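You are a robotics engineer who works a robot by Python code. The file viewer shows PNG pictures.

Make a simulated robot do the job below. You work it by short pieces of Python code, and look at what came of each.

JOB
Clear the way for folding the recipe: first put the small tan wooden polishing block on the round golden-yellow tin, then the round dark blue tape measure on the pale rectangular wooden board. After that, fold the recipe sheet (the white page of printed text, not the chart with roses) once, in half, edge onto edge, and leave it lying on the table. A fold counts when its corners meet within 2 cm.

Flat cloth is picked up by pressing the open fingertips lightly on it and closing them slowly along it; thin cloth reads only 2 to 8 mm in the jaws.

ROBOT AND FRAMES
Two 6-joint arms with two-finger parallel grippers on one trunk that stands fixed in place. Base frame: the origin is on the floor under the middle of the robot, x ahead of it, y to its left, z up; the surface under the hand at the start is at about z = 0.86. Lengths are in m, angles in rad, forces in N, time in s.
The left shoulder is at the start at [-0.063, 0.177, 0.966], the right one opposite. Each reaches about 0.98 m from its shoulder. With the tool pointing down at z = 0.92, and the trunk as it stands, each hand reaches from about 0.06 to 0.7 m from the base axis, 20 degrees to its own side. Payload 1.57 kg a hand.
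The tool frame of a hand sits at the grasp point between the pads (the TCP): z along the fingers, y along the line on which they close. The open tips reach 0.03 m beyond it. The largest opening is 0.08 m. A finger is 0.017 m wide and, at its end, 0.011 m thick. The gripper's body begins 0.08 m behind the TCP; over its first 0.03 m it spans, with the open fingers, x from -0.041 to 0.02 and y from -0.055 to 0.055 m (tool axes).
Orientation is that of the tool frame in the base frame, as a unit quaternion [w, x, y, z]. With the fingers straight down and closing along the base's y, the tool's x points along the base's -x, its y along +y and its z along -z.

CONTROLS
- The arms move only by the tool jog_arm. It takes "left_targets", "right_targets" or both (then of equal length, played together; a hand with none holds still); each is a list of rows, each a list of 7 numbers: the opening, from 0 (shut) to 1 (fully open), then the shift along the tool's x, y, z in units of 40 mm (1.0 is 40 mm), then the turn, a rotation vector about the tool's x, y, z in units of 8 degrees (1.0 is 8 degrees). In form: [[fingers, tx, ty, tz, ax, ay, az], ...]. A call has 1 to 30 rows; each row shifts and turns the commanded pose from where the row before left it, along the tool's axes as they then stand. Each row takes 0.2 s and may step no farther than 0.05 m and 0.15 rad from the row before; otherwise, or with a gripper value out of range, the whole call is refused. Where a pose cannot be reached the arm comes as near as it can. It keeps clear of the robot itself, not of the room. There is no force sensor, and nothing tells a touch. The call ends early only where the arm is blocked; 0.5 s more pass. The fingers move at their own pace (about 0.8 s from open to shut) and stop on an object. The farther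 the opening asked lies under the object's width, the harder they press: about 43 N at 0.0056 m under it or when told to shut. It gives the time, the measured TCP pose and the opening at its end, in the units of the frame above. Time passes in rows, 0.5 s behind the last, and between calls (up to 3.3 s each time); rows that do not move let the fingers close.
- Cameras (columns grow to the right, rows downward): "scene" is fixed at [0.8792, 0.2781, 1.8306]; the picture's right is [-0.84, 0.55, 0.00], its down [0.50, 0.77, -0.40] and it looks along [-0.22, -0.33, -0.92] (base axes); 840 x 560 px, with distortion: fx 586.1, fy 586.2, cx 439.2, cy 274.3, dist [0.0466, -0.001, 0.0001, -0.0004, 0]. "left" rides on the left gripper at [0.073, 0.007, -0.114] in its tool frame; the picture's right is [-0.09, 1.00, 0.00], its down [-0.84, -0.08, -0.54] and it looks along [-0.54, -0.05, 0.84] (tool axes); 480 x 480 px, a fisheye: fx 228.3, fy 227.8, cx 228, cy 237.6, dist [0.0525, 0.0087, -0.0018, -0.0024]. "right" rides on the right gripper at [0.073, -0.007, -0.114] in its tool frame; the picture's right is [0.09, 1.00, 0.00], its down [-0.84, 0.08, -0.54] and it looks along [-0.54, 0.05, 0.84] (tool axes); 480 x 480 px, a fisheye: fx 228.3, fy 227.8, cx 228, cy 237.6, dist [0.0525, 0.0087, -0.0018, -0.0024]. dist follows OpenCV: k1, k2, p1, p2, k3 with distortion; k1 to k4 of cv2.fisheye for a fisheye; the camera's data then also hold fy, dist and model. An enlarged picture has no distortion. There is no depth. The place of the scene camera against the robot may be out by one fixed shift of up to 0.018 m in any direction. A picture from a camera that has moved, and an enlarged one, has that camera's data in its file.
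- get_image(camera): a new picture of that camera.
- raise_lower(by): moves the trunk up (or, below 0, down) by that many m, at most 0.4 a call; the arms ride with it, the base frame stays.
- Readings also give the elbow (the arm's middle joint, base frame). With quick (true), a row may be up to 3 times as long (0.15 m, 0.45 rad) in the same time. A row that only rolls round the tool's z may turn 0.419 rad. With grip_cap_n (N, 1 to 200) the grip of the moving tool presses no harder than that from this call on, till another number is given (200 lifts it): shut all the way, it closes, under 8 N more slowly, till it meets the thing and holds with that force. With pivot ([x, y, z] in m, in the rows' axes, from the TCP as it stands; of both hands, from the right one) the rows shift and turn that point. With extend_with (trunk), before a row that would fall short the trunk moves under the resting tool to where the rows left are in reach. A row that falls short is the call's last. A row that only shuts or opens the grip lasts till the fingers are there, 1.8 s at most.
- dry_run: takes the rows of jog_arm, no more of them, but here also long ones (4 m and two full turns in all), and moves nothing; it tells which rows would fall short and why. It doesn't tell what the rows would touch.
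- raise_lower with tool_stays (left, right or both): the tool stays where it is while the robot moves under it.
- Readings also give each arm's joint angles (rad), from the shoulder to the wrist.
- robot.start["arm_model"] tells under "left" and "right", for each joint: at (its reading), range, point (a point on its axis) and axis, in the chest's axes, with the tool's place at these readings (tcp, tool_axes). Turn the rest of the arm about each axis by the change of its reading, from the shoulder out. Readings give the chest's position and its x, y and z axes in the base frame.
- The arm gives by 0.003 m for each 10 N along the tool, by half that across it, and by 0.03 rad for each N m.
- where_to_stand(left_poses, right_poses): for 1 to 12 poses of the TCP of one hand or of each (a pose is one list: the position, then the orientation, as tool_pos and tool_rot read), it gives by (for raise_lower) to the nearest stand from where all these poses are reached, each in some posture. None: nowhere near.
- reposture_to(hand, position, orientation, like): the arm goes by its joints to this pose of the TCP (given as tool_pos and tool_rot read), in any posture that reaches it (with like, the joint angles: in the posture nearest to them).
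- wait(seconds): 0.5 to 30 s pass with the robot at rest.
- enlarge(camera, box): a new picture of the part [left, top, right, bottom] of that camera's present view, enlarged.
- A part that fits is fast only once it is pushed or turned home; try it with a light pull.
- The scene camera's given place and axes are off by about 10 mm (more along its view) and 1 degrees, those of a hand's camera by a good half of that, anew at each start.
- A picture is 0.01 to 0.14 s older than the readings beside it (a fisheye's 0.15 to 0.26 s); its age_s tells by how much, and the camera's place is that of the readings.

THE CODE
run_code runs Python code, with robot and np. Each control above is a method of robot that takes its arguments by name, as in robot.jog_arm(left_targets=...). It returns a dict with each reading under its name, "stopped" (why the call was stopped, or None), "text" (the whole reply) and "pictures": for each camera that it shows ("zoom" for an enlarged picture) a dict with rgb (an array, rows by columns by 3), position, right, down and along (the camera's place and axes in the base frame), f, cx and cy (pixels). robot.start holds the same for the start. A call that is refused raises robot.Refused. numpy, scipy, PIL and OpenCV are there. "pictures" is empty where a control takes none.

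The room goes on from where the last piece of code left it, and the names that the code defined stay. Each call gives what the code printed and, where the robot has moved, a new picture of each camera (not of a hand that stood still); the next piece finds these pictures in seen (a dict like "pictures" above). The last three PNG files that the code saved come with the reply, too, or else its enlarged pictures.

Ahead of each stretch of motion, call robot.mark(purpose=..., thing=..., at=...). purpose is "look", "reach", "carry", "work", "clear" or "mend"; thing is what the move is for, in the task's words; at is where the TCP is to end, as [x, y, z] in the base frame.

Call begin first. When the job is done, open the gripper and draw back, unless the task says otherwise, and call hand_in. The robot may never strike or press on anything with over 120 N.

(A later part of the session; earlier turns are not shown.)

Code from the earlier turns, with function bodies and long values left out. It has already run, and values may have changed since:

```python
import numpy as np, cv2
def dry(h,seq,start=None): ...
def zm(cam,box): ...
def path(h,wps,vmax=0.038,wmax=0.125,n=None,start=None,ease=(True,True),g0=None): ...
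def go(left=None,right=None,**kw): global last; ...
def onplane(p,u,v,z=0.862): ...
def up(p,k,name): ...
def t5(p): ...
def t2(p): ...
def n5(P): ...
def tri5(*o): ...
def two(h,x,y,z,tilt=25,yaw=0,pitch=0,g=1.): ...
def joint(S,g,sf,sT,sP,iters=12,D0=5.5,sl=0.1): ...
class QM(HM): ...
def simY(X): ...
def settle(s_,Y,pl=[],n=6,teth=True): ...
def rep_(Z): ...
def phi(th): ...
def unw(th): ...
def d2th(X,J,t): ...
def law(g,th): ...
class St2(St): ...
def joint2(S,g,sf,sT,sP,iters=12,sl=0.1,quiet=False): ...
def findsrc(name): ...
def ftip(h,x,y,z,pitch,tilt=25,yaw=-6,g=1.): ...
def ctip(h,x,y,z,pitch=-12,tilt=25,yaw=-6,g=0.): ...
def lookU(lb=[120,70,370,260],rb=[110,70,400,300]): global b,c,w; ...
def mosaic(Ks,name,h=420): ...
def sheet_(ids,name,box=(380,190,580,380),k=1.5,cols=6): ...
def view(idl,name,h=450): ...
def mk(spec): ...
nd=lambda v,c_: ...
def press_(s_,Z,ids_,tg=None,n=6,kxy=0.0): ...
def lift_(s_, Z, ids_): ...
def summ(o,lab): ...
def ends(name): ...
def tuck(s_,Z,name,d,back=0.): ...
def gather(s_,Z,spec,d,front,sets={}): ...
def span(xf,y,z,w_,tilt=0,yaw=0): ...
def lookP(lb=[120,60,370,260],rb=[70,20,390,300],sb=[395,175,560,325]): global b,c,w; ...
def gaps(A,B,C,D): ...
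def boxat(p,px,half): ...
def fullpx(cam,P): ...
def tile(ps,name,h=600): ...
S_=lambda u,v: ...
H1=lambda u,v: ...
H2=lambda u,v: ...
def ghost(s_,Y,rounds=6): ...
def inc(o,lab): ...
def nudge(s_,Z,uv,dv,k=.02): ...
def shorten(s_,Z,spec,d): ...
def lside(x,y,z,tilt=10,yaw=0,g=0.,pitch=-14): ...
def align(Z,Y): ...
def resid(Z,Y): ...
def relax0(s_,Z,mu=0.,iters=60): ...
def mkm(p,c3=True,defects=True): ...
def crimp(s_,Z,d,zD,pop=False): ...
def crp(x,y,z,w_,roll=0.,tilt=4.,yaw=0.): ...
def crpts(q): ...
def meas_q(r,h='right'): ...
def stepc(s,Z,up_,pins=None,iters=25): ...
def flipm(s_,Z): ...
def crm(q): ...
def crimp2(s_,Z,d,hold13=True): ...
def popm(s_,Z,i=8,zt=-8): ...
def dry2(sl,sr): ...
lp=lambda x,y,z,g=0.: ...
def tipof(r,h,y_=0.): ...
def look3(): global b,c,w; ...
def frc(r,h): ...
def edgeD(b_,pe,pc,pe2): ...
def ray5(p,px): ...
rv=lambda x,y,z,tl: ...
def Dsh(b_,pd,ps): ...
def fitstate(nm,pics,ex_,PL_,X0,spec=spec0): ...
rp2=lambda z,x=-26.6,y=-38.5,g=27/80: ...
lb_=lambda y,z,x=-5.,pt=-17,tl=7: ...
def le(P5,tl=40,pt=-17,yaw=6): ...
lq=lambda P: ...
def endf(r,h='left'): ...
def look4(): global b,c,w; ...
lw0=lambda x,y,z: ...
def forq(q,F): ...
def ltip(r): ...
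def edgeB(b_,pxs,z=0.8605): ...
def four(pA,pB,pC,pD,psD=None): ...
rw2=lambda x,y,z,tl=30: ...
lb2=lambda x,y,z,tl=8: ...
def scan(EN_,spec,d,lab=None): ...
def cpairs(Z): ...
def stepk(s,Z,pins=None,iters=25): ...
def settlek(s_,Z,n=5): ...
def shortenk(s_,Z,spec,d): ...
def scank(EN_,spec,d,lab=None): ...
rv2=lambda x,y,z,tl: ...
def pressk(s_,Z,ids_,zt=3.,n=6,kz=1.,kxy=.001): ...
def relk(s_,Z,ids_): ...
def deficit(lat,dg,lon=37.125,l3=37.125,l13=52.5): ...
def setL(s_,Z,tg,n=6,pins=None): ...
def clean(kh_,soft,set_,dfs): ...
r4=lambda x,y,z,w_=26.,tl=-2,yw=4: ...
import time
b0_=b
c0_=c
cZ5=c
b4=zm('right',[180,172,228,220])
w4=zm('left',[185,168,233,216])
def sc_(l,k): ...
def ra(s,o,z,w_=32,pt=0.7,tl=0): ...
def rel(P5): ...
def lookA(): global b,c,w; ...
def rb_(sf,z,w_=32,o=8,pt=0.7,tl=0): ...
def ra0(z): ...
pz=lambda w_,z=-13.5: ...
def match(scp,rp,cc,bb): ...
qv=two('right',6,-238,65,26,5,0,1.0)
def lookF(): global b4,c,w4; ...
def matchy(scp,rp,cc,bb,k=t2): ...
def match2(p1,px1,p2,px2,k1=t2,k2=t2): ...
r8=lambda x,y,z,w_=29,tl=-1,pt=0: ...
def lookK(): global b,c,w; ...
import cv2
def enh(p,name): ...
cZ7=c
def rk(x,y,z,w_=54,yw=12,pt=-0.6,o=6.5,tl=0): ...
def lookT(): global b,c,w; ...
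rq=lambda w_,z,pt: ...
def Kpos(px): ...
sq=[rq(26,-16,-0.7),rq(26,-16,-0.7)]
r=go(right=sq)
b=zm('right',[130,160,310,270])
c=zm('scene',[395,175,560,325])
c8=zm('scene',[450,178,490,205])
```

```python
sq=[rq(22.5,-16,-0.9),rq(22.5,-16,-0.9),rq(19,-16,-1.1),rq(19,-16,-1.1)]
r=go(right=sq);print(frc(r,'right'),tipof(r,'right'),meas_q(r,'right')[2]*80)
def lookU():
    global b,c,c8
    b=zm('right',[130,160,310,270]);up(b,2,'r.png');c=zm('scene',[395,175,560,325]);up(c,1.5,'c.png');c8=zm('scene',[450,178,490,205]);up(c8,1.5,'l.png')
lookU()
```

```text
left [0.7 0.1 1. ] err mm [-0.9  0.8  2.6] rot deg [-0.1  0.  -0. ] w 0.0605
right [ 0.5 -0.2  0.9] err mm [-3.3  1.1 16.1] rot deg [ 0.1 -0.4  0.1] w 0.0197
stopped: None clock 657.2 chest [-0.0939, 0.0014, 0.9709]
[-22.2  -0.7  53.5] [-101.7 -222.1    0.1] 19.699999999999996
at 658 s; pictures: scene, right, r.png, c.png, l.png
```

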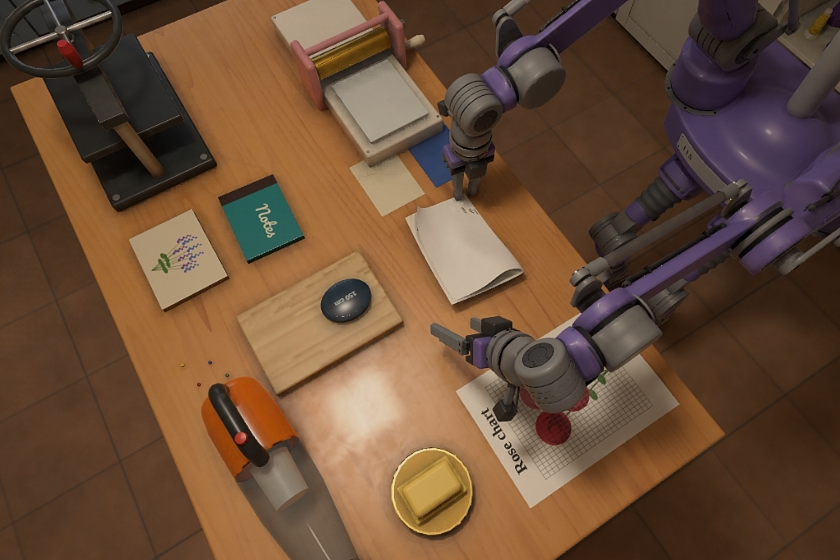

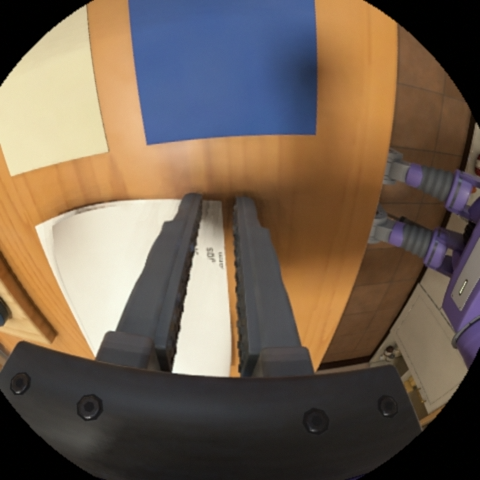

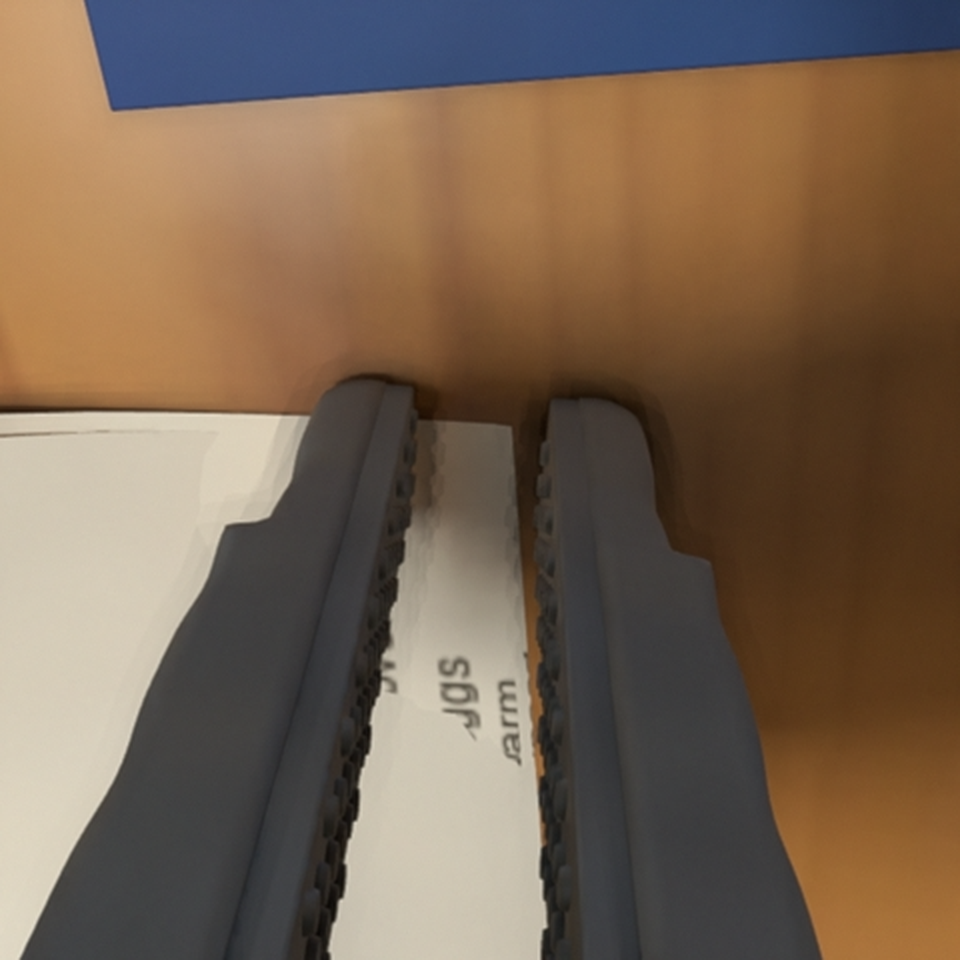

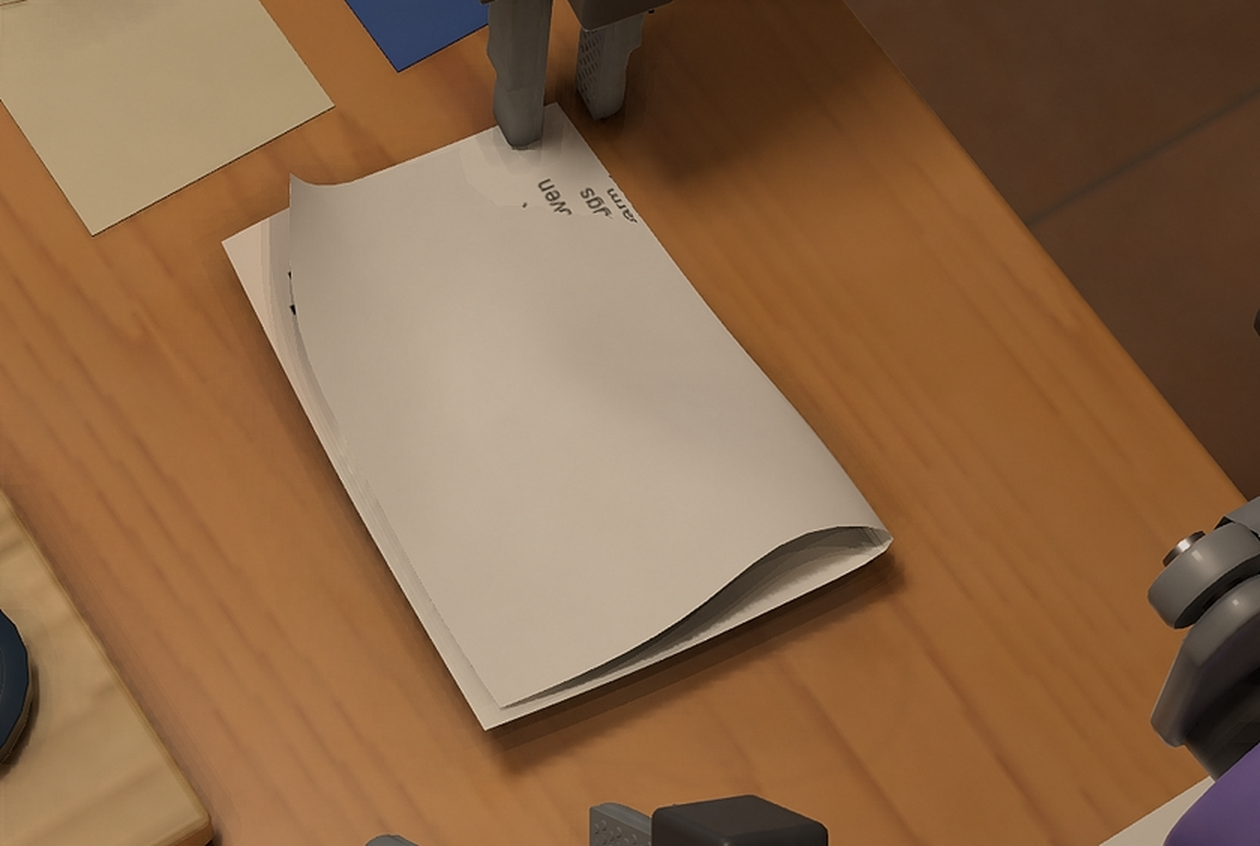

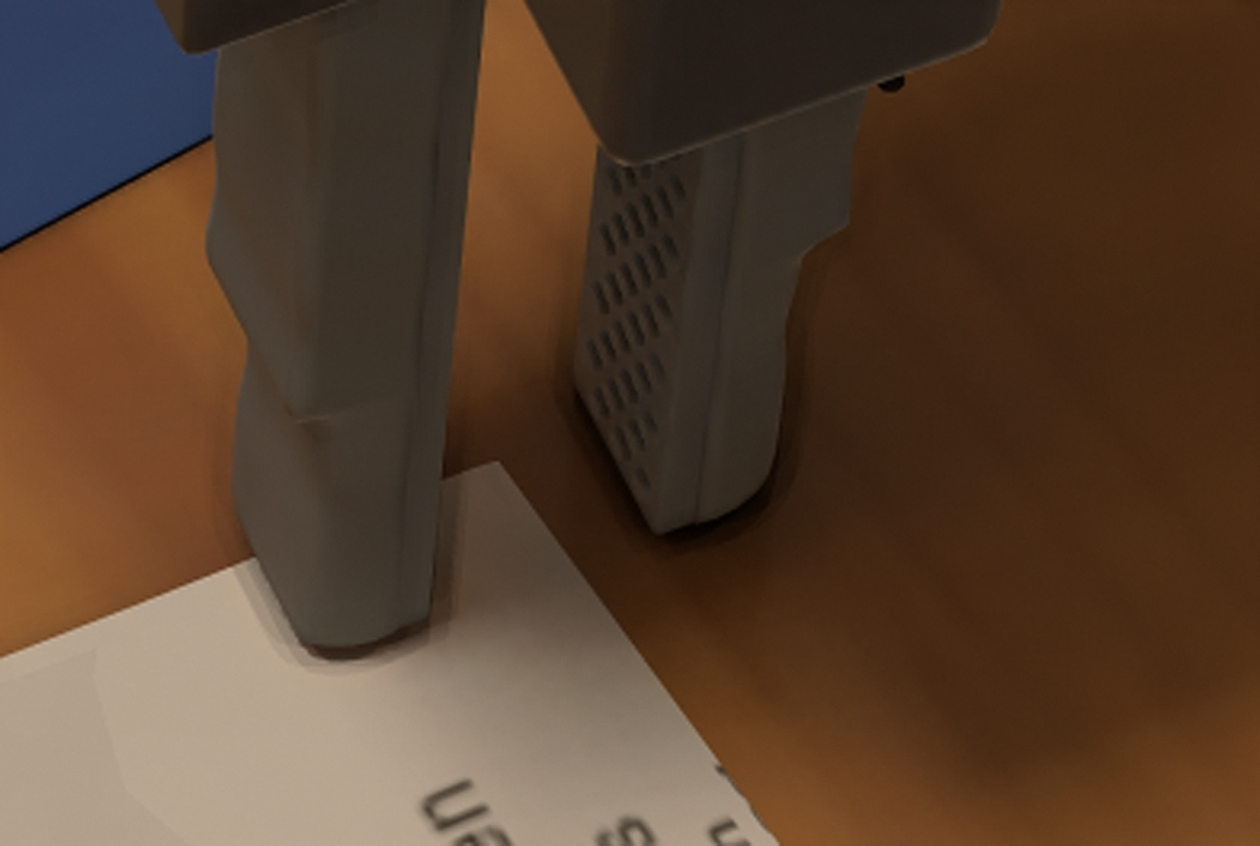

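```python
sq=path('right',[rk(-92,-213.5,-4,19.5,12,-0.5),rk(-92,-213.2,2,19.5,12,0),rk(-90,-212,10,24,12,0),rk(-85,-209,24,34,12,0)],n=11,ease=(True,False))
sq+=path('right',[rk(-77,-207,40,44,12,0),rk(-66,-207,56,50,12,0),two('right',-50,-224,68,12,8,0,62/80),qv],n=14,start=sq[-1][:2],g0=34/80,ease=(False,True))
print(dry('right',sq)['text'][:100])
robot.mark(purpose='clear',thing='recipe sheet',at=[float(v) for v in qv[0]])
r=go(right=sq)
rw=robot.wait(seconds=3)
lookF()
```

```text
every row is in reach
left [0.7 0.1 0.9] err mm [2.  0.3 0.8] rot deg [-0.1  0.1 -0. ] w 0.0605
right [ 0.6 -0.3  1. ] err mm [-0.7  0.5  3.6] rot deg [0.3 0.  0.2] w 0.079
stopped: None clock 663.5 chest [-0.0915, -0.0003, 0.9714]
at 667 s; pictures: scene, right, r.png, l.png, c.png
```

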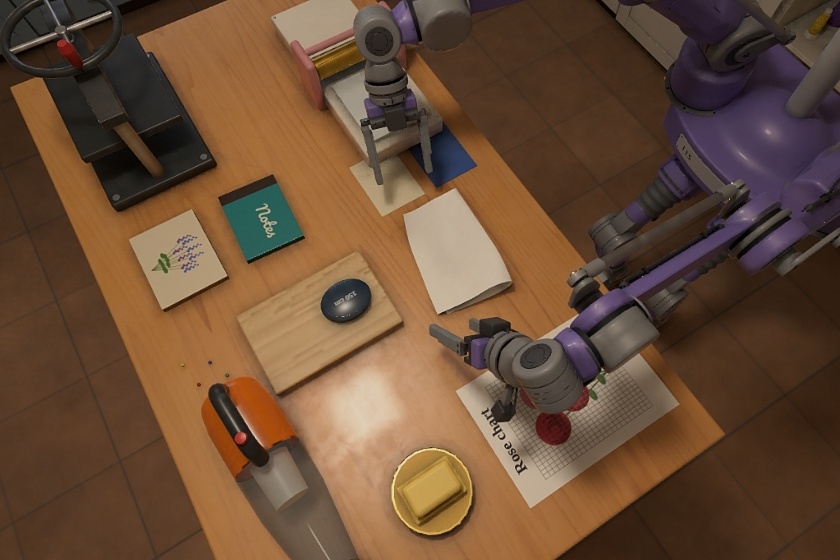

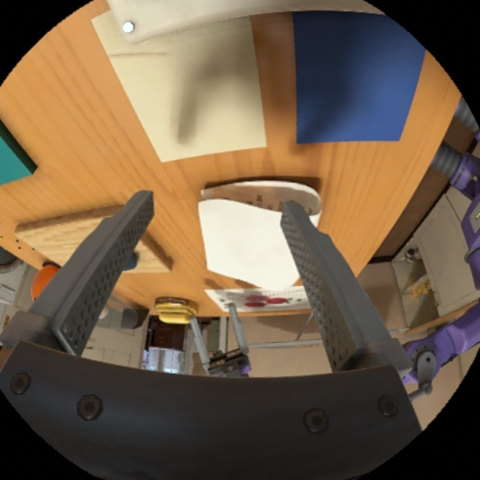

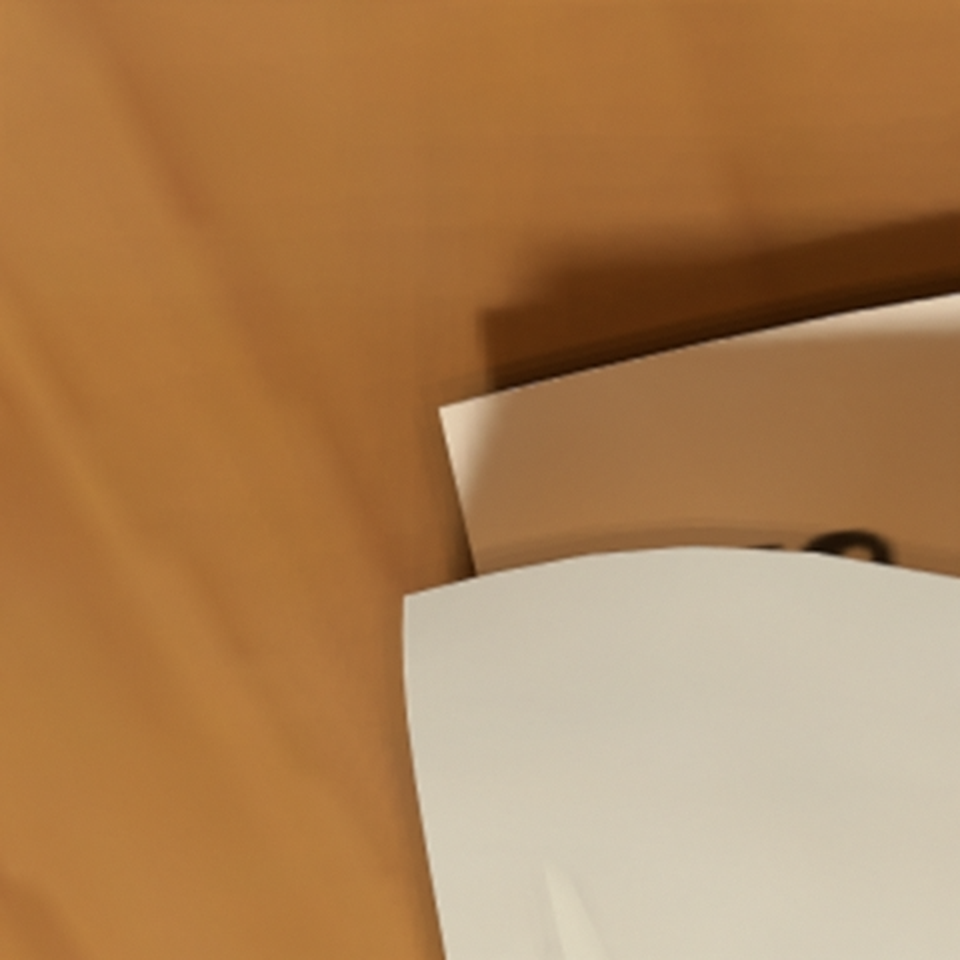

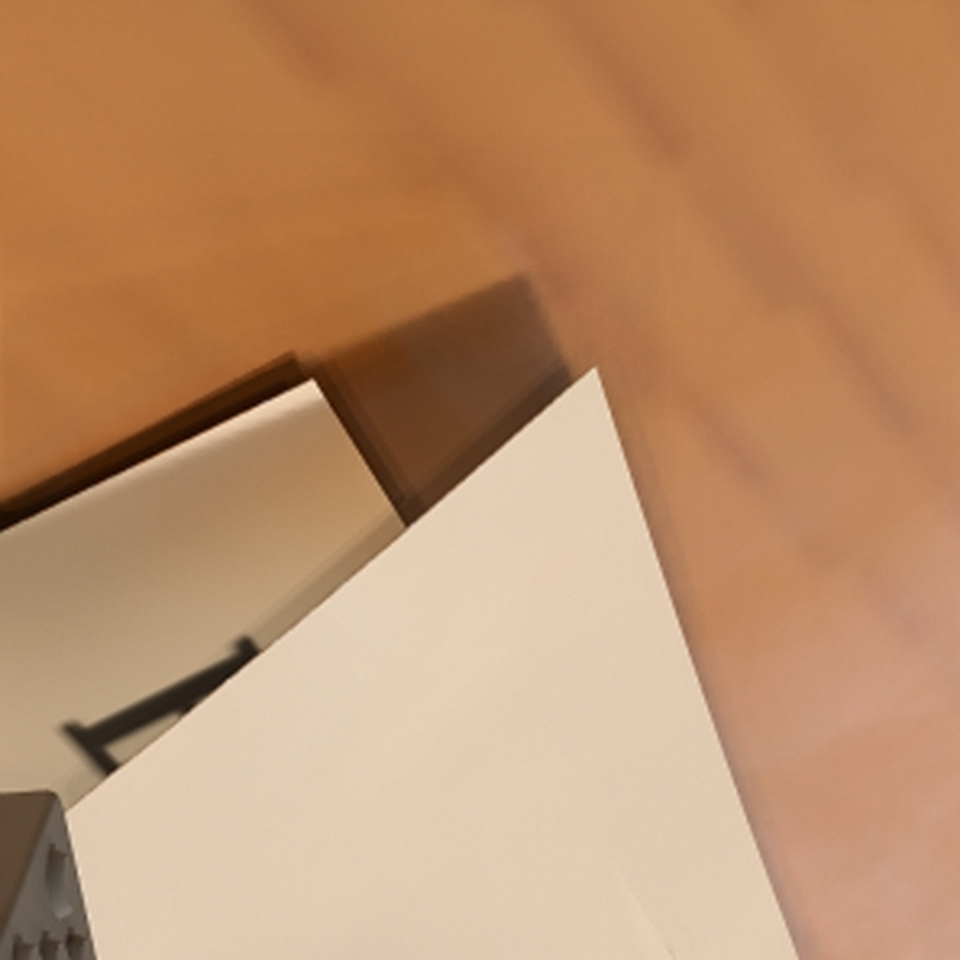

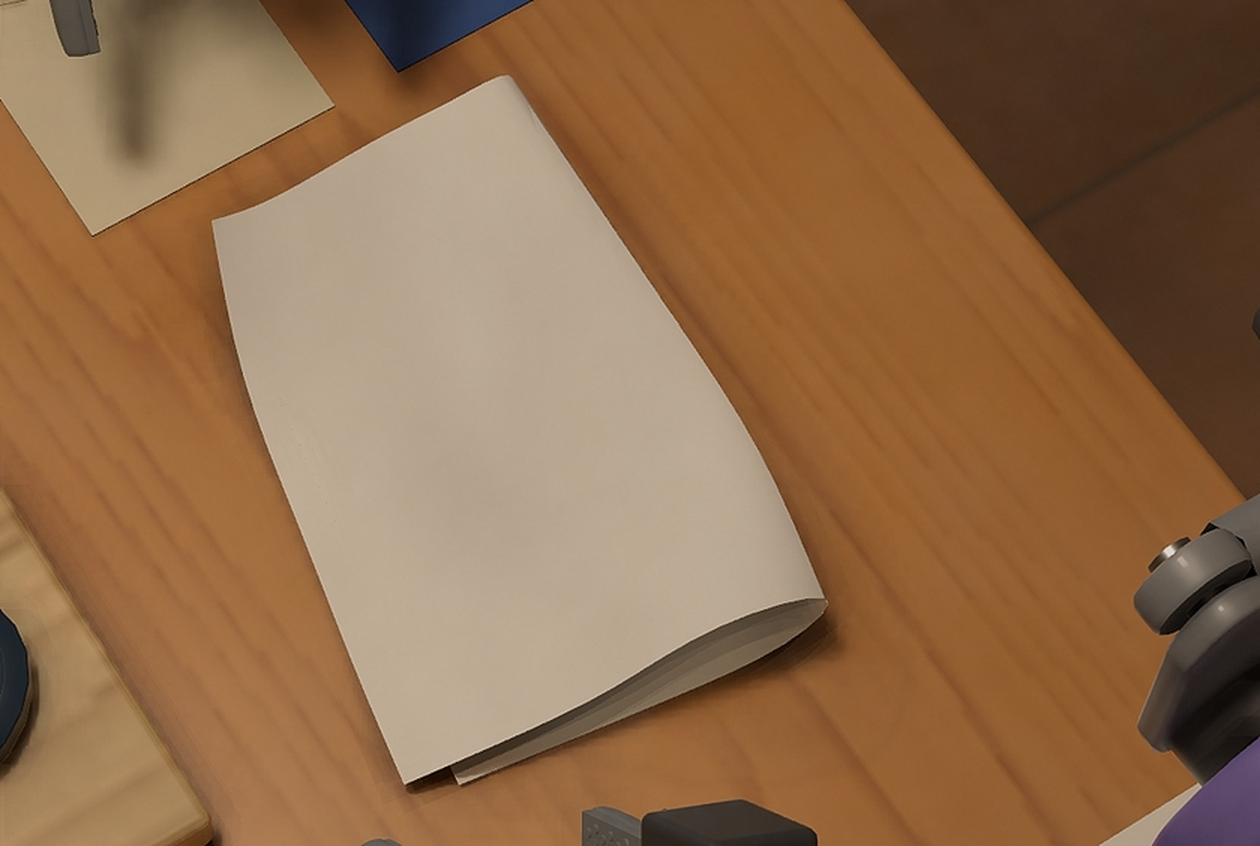

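```python
At=tri5((c,*t5((212,220))),(b4,*t2((404,596))));Ds=Dsh(b4,(439,408),(480,312));As=Dsh(b4,(404,596),(540,252));print('A',At,As,'D',Ds)
Bq=tri5((c,*t5((406,784))),(w4,*t2((596,367))));Cq=tri5((c,*t5((461,785))),(w4,*t2((314,378))));print('B',Bq,'C',Cq)
gaps(At[0],Bq[0],Cq[0],Ds[0]);gaps(As[0],Bq[0],Cq[0],Ds[0])
print('B by shadow',Dsh(w4,(596,367),(524,272)),'C by shadow',Dsh(w4,(314,378),(293,352)))
b6=zm('right',[170,165,330,300]);up(b6,2,'r.png');w6=zm('left',[90,160,290,300]);up(w6,2,'l.png');cZ8=c;enh(c,'z8.png');print(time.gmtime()[3:5])
```

```text
A (array([  18.1, -178.3,   27.3]), array([1.1, 1.1])) (array([  19.1, -181.7,   30. ]), array([-0.4,  1.5])) D (array([  18.7, -174.2,    9.1]), array([-0.1,  0. ]))
B (array([-7.8, 16.1,  6.2]), array([1.1, 1.1])) C (array([-24.6,  17.7,   0.8]), array([1.2, 1.2]))
B-C [16.1 -5.3  5.4] 17.7 | A-D [-1.4 -3.9 18.2] 18.7
B-C [16.1 -5.3  5.4] 17.7 | A-D [-1.2 -7.4 20.9] 22.2
B by shadow (array([-7.2, 18.2,  7.1]), array([0.1, 0.1])) C by shadow (array([-23.7,  19.5,   1.6]), array([0.1, 0. ]))
123.64147086396422 170.87969256511877
(0, 10)
at 667 s; pictures: r.png, l.png, z8.png
```

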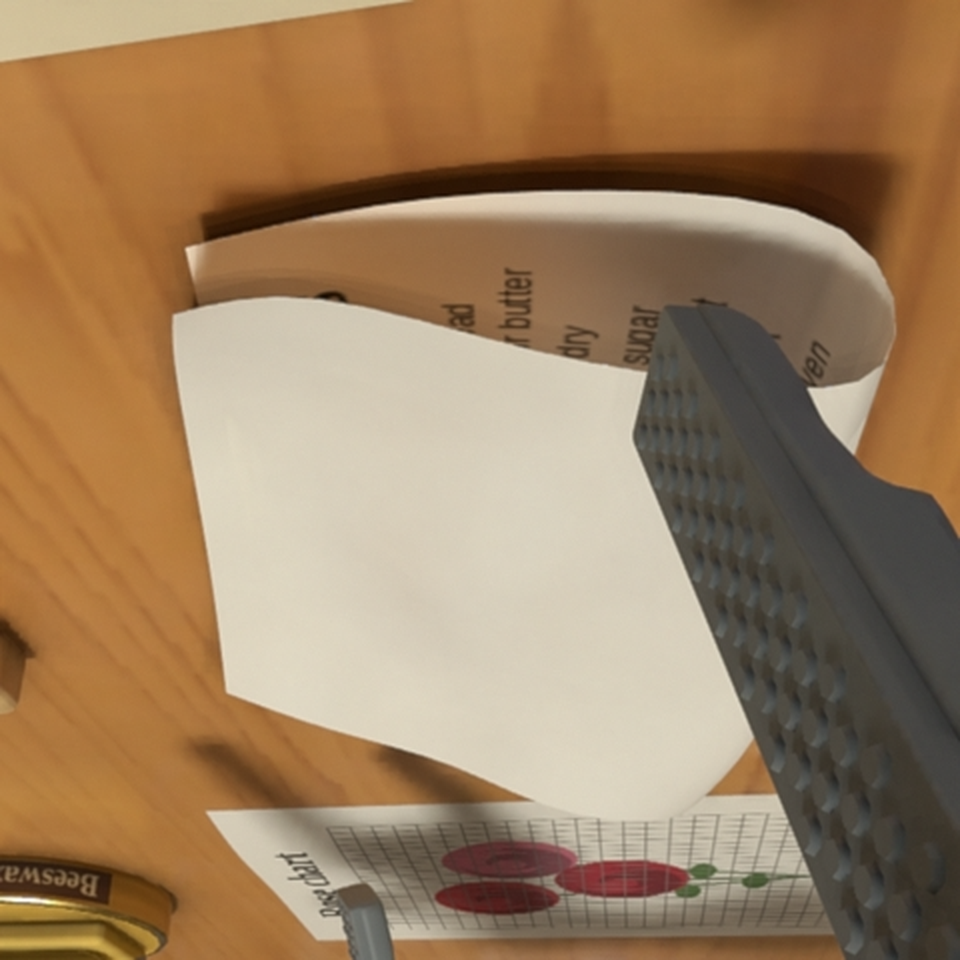

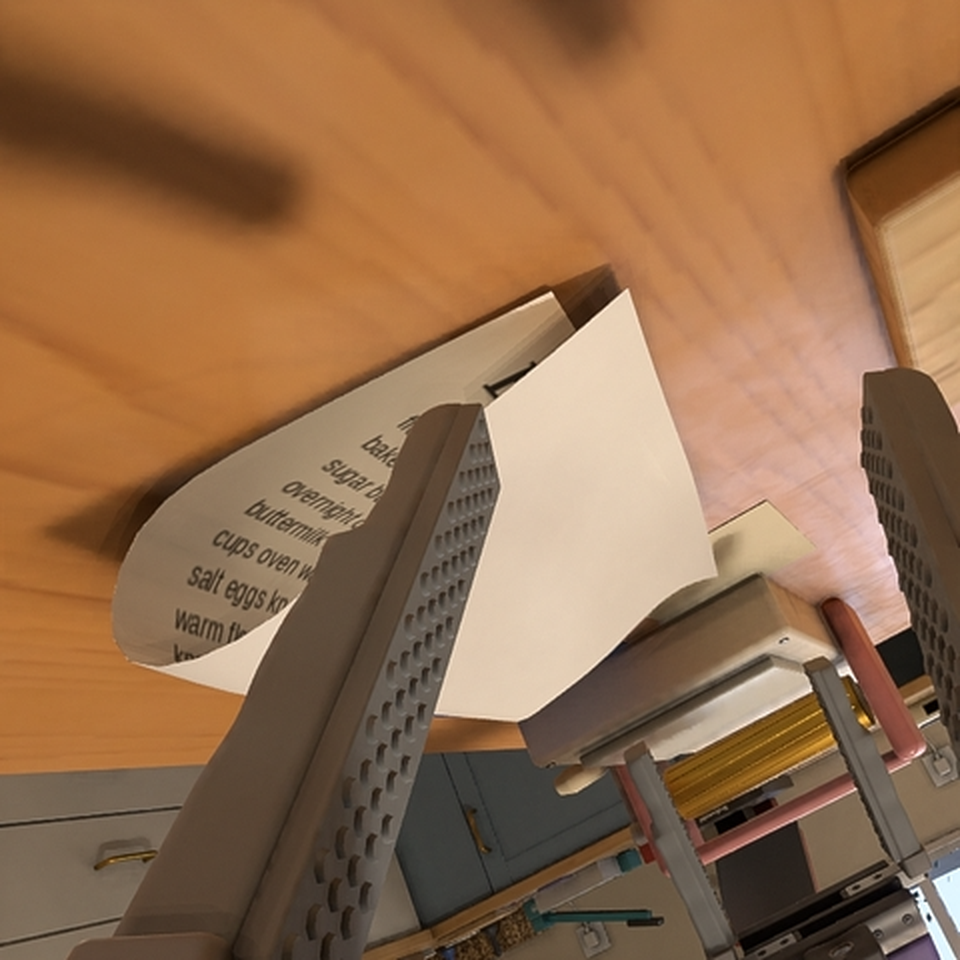

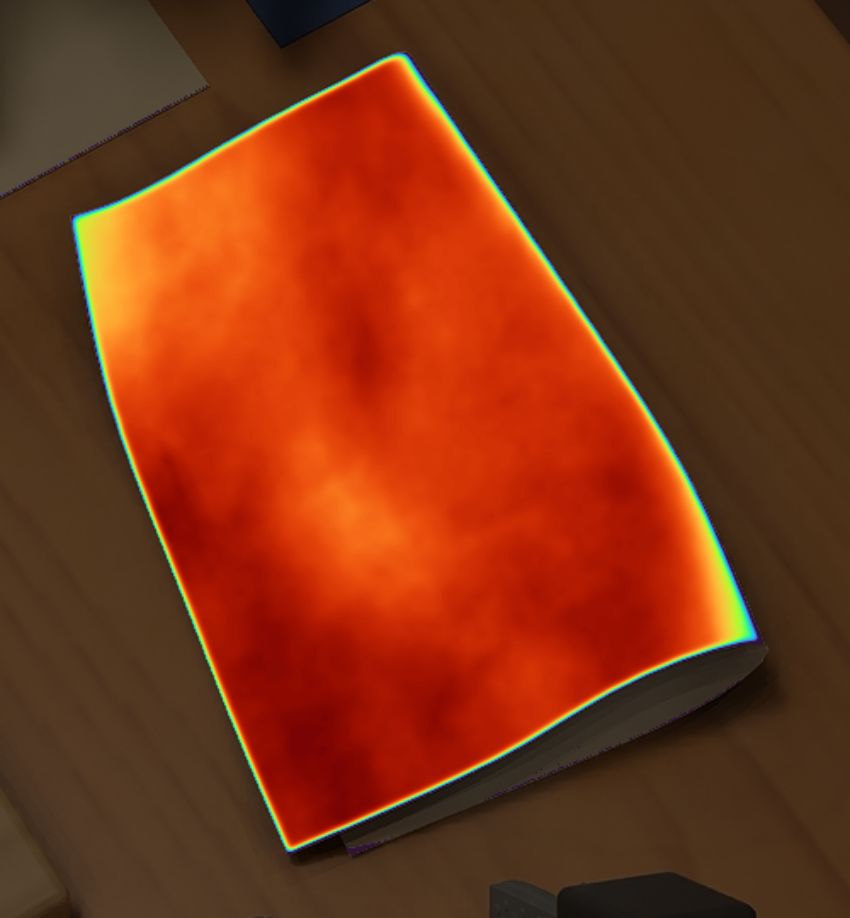

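```python
print('P1 right edge');_=match([(204,349),(230,364),(260,374),(300,378),(340,372),(420,343),(500,315)],[(85,529),(130,507),(180,479),(230,452),(280,430),(330,417),(380,410),(430,405)],c0_,b0_)
print('P1 front edge');_=match2(b0_,[(85,529),(110,585),(135,645),(160,705),(182,755)],c0_,[(204,349),(220,440),(240,540),(262,640),(285,740),(315,845)],k2=t5)
up(b0_,2,'r.png');up(c0_,1.5,'c.png')
```

```text
P1 right edge
(85, 529) [  -7.8 -187.3   31.4] 1.8 204.0
(130, 507) [ -10.2 -188.5   25.9] 0.2 214.5
(180, 479) [ -14.1 -189.9   18.7] 0.0 241.5
(230, 452) [ -18.8 -191.9   11.7] 0.0 271.5
(280, 430) [ -24.5 -193.9    5.7] 0.0 307.5
(330, 417) [ -31.8 -196.1    2.6] 0.0 354.0
(380, 410) [ -39.9 -198.2    1.7] 0.0 405.0
(430, 405) [ -48.1 -200.2    1. ] 0.0 456.0
len 56.722497366113274
P1 front edge
(85, 529) [  -7.8 -187.3   31.4] 1.8
(110, 585) [  -8.3 -177.6   31. ] 0.0
(135, 645) [  -8.2 -163.7   28.4] 0.0
(160, 705) [  -8.4 -147.8   25.8] 0.0
(182, 755) [  -8.9 -132.7   23.4] 0.0
at 667 s; pictures: r.png, c.png
```

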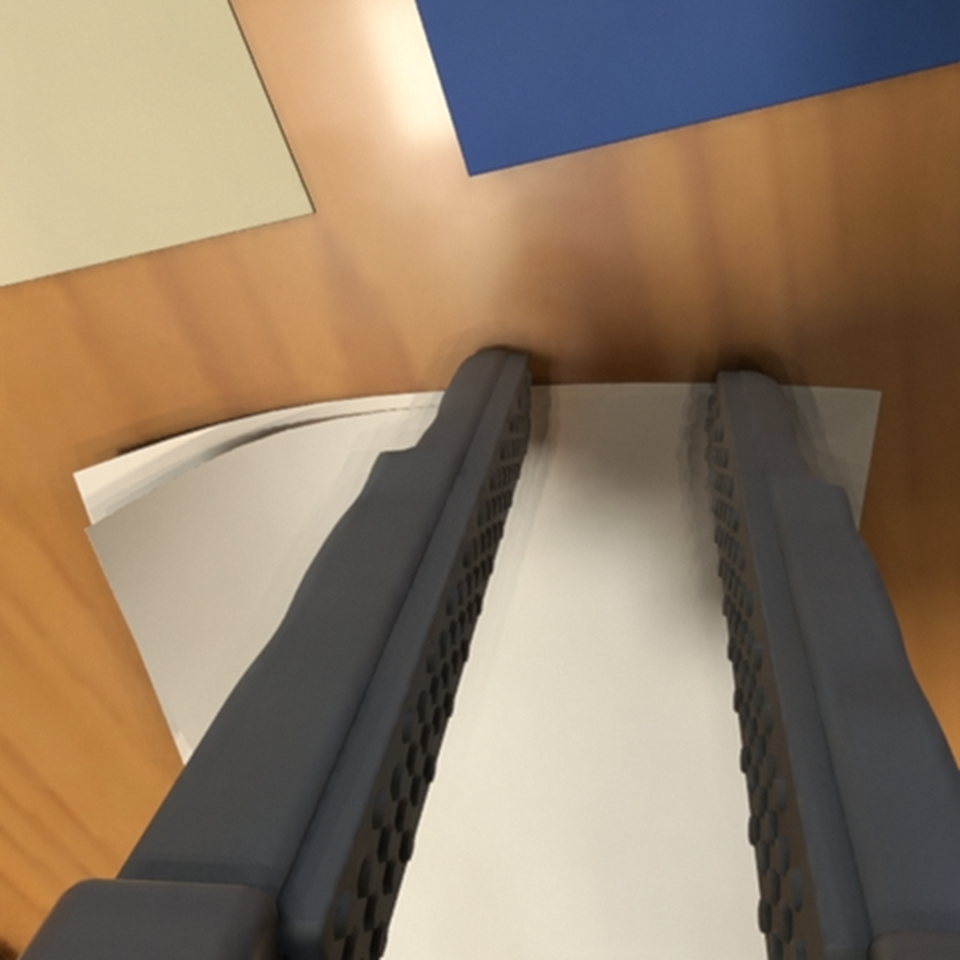

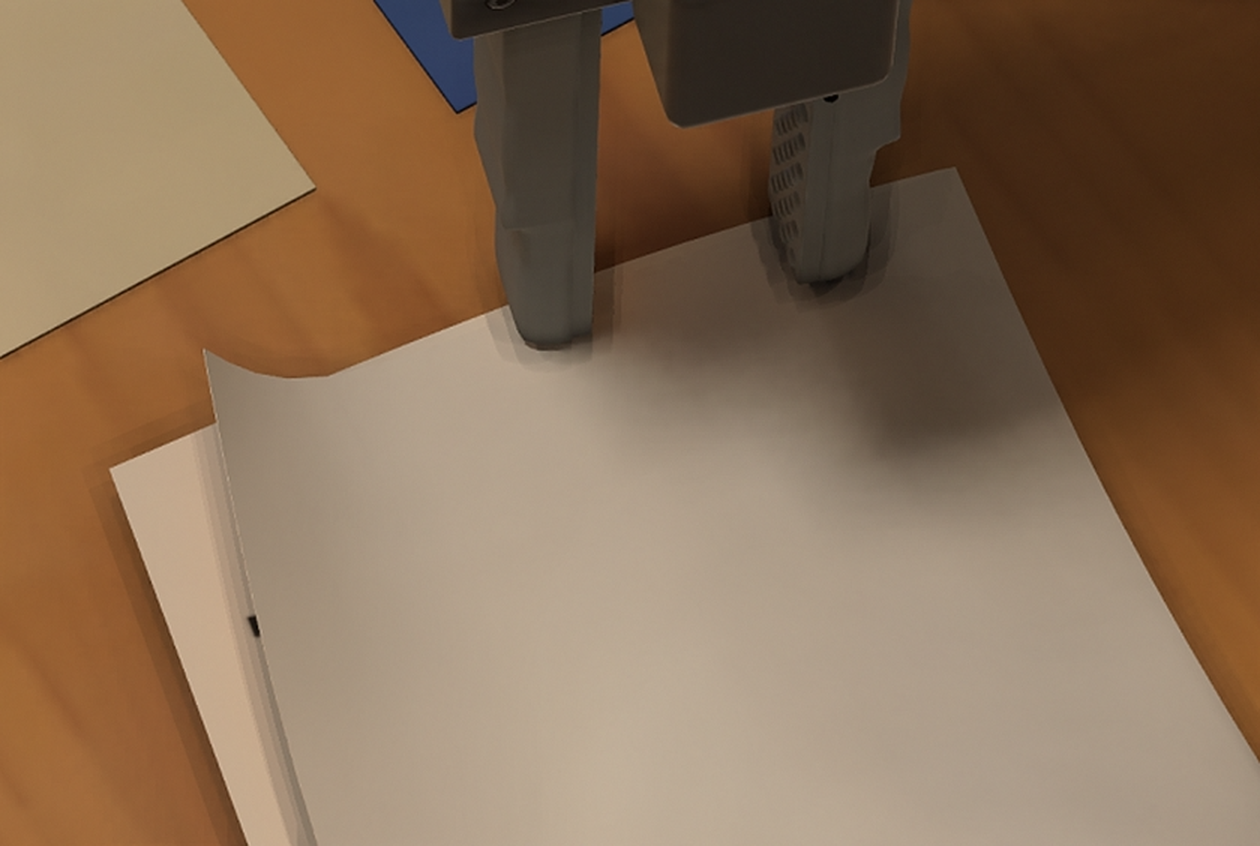

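```python
def edge_px(p,k,p0,p1,n=14):
    "paper/table boundary along rows of the displayed picture, from the left"
    x=p['rgb'].astype(float);m=cv2.GaussianBlur(x[...,2]/(x[...,0]+1),(0,0),0.7);out=[]
    for v in np.linspace(p0,p1,n):
        row=m[int(round((v+.5)/k-.5))];i=110+np.argmax(row[110:]>0.62);f=(0.62-row[i-1])/(row[i]-row[i-1]);out.append(((i-1+f+.5)*k-.5,v))
    return np.array(out)
def ang(cc,A,P74,v0,name):
    E=edge_px(cc,1.5,v0+4,v0+230,40)
    for z83 in (0,5,10):
        P=np.array([n5(onplane(cc,*t5(p),0.861+z83/1000)) for p in E]);d=np.linalg.norm(P-A,axis=1);i=np.argmin(abs(d-54));v=P[i]-A;u=np.array(P74)-A
        print(name,z83,P[i].round(1),'angle %.1f'%np.degrees(np.arccos(u@v/np.linalg.norm(u)/np.linalg.norm(v))),'diag74-83 %.1f'%np.linalg.norm(P[i]-P74),'L %.1f'%np.linalg.norm(u))
ang(cZ5,np.array([26.4,-172.7,21.9]),(-7,-183.9,25.7),248,'Z5')
ang(cZ7,np.array([19.9,-160,30.8]),(-1.5,-170.2,26.7),265,'Z7')
c5=zm('scene',[395,180,495,246]);b5=zm('right',[175,160,295,240]);up(b5,2,'r.png');up(c5,1.5,'c.png')
```

```text
Z5 0 [   9.3 -125.8    0. ] angle 91.1 diag74-83 65.6 L 35.4
Z5 5 [   9.5 -123.3    5. ] angle 91.6 diag74-83 66.1 L 35.4
Z5 10 [  10.1 -123.    10. ] angle 91.7 diag74-83 65.2 L 35.4
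Z7 0 [  11.3 -115.7    0. ] angle 96.2 diag74-83 62.0 L 24.1
Z7 5 [  11.6 -113.2    5. ] angle 98.5 diag74-83 62.3 L 24.1
Z7 10 [  11.8 -110.8   10. ] angle 100.8 diag74-83 63.1 L 24.1
at 667 s; pictures: r.png, c.png
```

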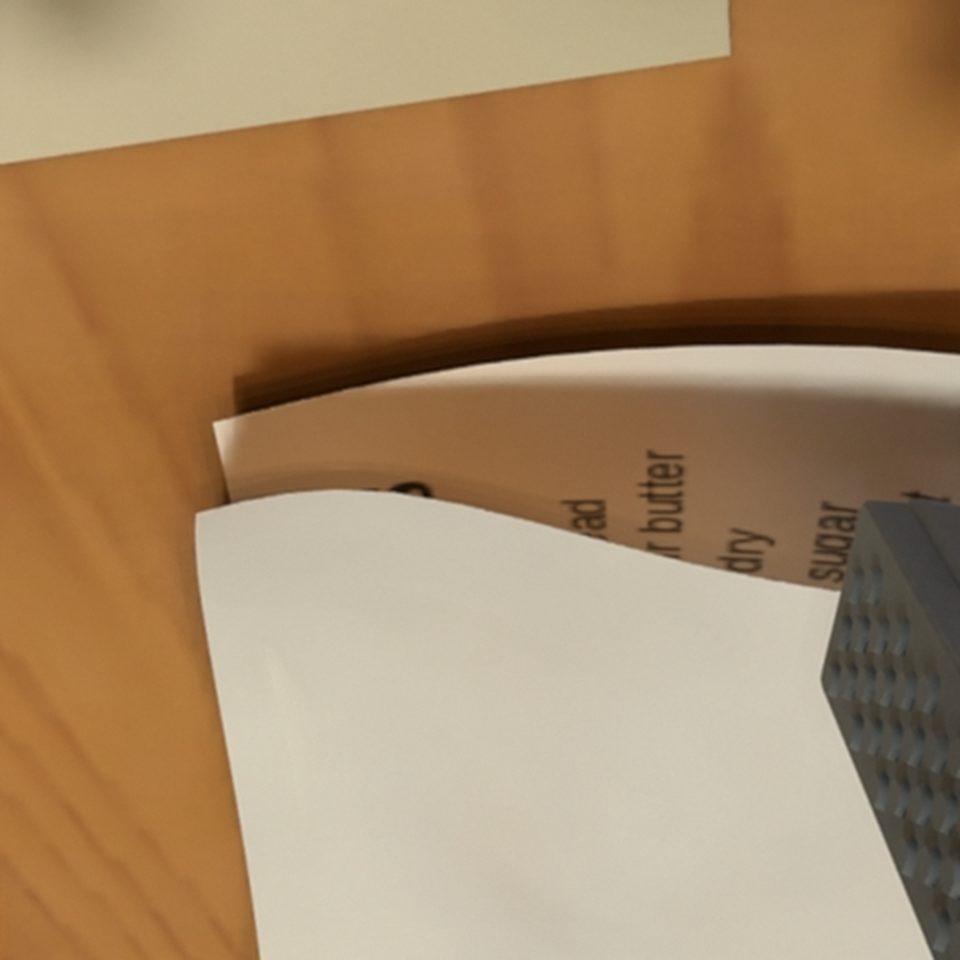

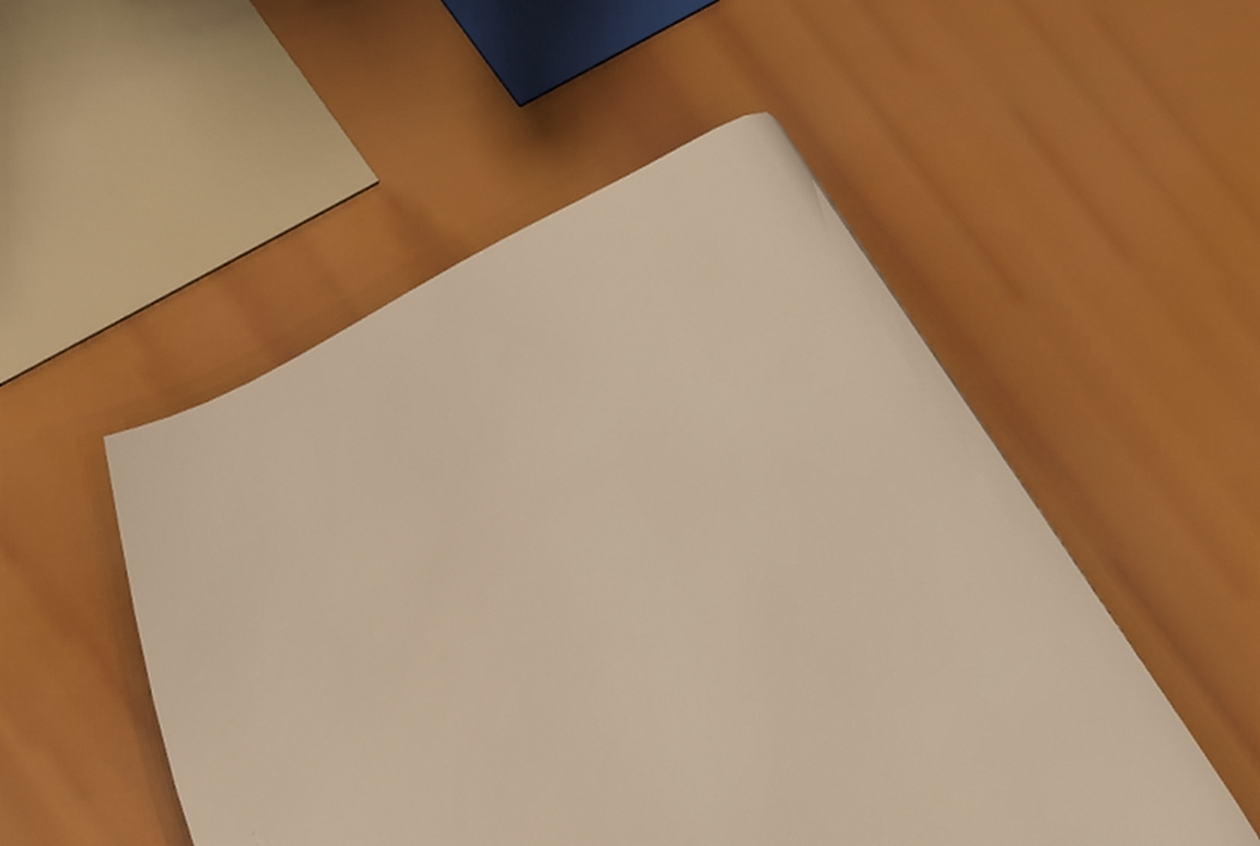

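```python
E8=match([(104,436),(160,420),(210,402),(270,373),(370,314),(470,256),(600,190),(720,126),(750,114),(766,112)],[(196,514),(240,501),(290,493),(350,490),(420,495),(500,514),(580,535),(660,556),(740,575),(835,591)],c5,b5)
print(np.r_[0,np.cumsum(np.linalg.norm(np.diff(E8,axis=0),axis=1))].round(1))
print('A',tri5((c5,*t5((104,436))),(b5,*t2((196,514)))),'D',Dsh(b5,(213,422),(234,377)))
```

```text
(196, 514) [  18.2 -178.3   27.3] 2.0 104.0
(240, 501) [  14.3 -179.6   25.5] 0.0 122.0
(290, 493) [   8.7 -181.    24.4] 0.0 159.5
(350, 490) [   1.8 -182.5   24.1] 0.0 204.5
(420, 495) [  -6.1 -184.5   25.1] 0.0 255.5
(500, 514) [ -15.2 -186.5   28. ] 0.0 314.0
(580, 535) [ -24.1 -188.6   31.2] 0.0 371.0
(660, 556) [ -32.7 -190.5   34.3] 0.0 426.5
(740, 575) [ -41.3 -192.5   37.1] 0.0 482.0
(835, 591) [ -51.2 -194.7   39.4] 0.0 546.5
len 74.10882588405588
[ 0.   4.4 10.3 17.4 25.6 35.4 45.1 54.5 63.6 74.1]
A (array([  18.2, -178.3,   27.3]), array([1., 1.])) D (array([  18.7, -174.2,    8.9]), array([0.1, 0. ]))
at 667 s; pictures: none, as the robot has not moved
```

```python
uE=np.array([np.cos(np.radians(14)),np.sin(np.radians(14))]);vE=np.array([uE[1],-uE[0]]);Ac=np.array([17.5,-178.5])
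def rs(sf,o,z,w_=15.5,pt=0.5,tl=0):
    "front inner face at sf along the edge from the free corner; outer edge o outboard of it; z of the front tip"
    p=Ac+(sf-w_/2)*uE+o*vE
    return two('right',p[0],p[1],z+(w_/2+4)*np.sin(np.radians(pt)),tl,14,pt,w_/80)
sq=path('right',[rs(-2,26,54,26,2,8),rs(-6,10.5,38,15.5,3,0),rs(-6,8.5,27,15.5,3)],n=12)
print(dry('right',sq+path('right',[rs(-10,13,-16)],start=sq[-1][:2],g0=.2,n=6))['text'][:100])
robot.mark(purpose='mend',thing='recipe sheet',at=[float(v) for v in sq[-1][0]])
r=go(right=sq);print(tipof(r,'right'),meas_q(r,'right')[2]*80)
lookA()
```

```text
every row is in reach
left [0.7 0.1 0.9] err mm [1.9 0.3 0.9] rot deg [-0.1  0.1 -0. ] w 0.0605
right [ 0.6 -0.2  0.9] err mm [-0.1  1.3  2.5] rot deg [ 0.1  0.2 -0.3] w 0.016
stopped: None clock 669.5 chest [-0.0916, -0.0003, 0.9714]
[   5.5 -188.9   30.1] 16.0
at 670 s; pictures: scene, right, r.png, c.png, l.png
```

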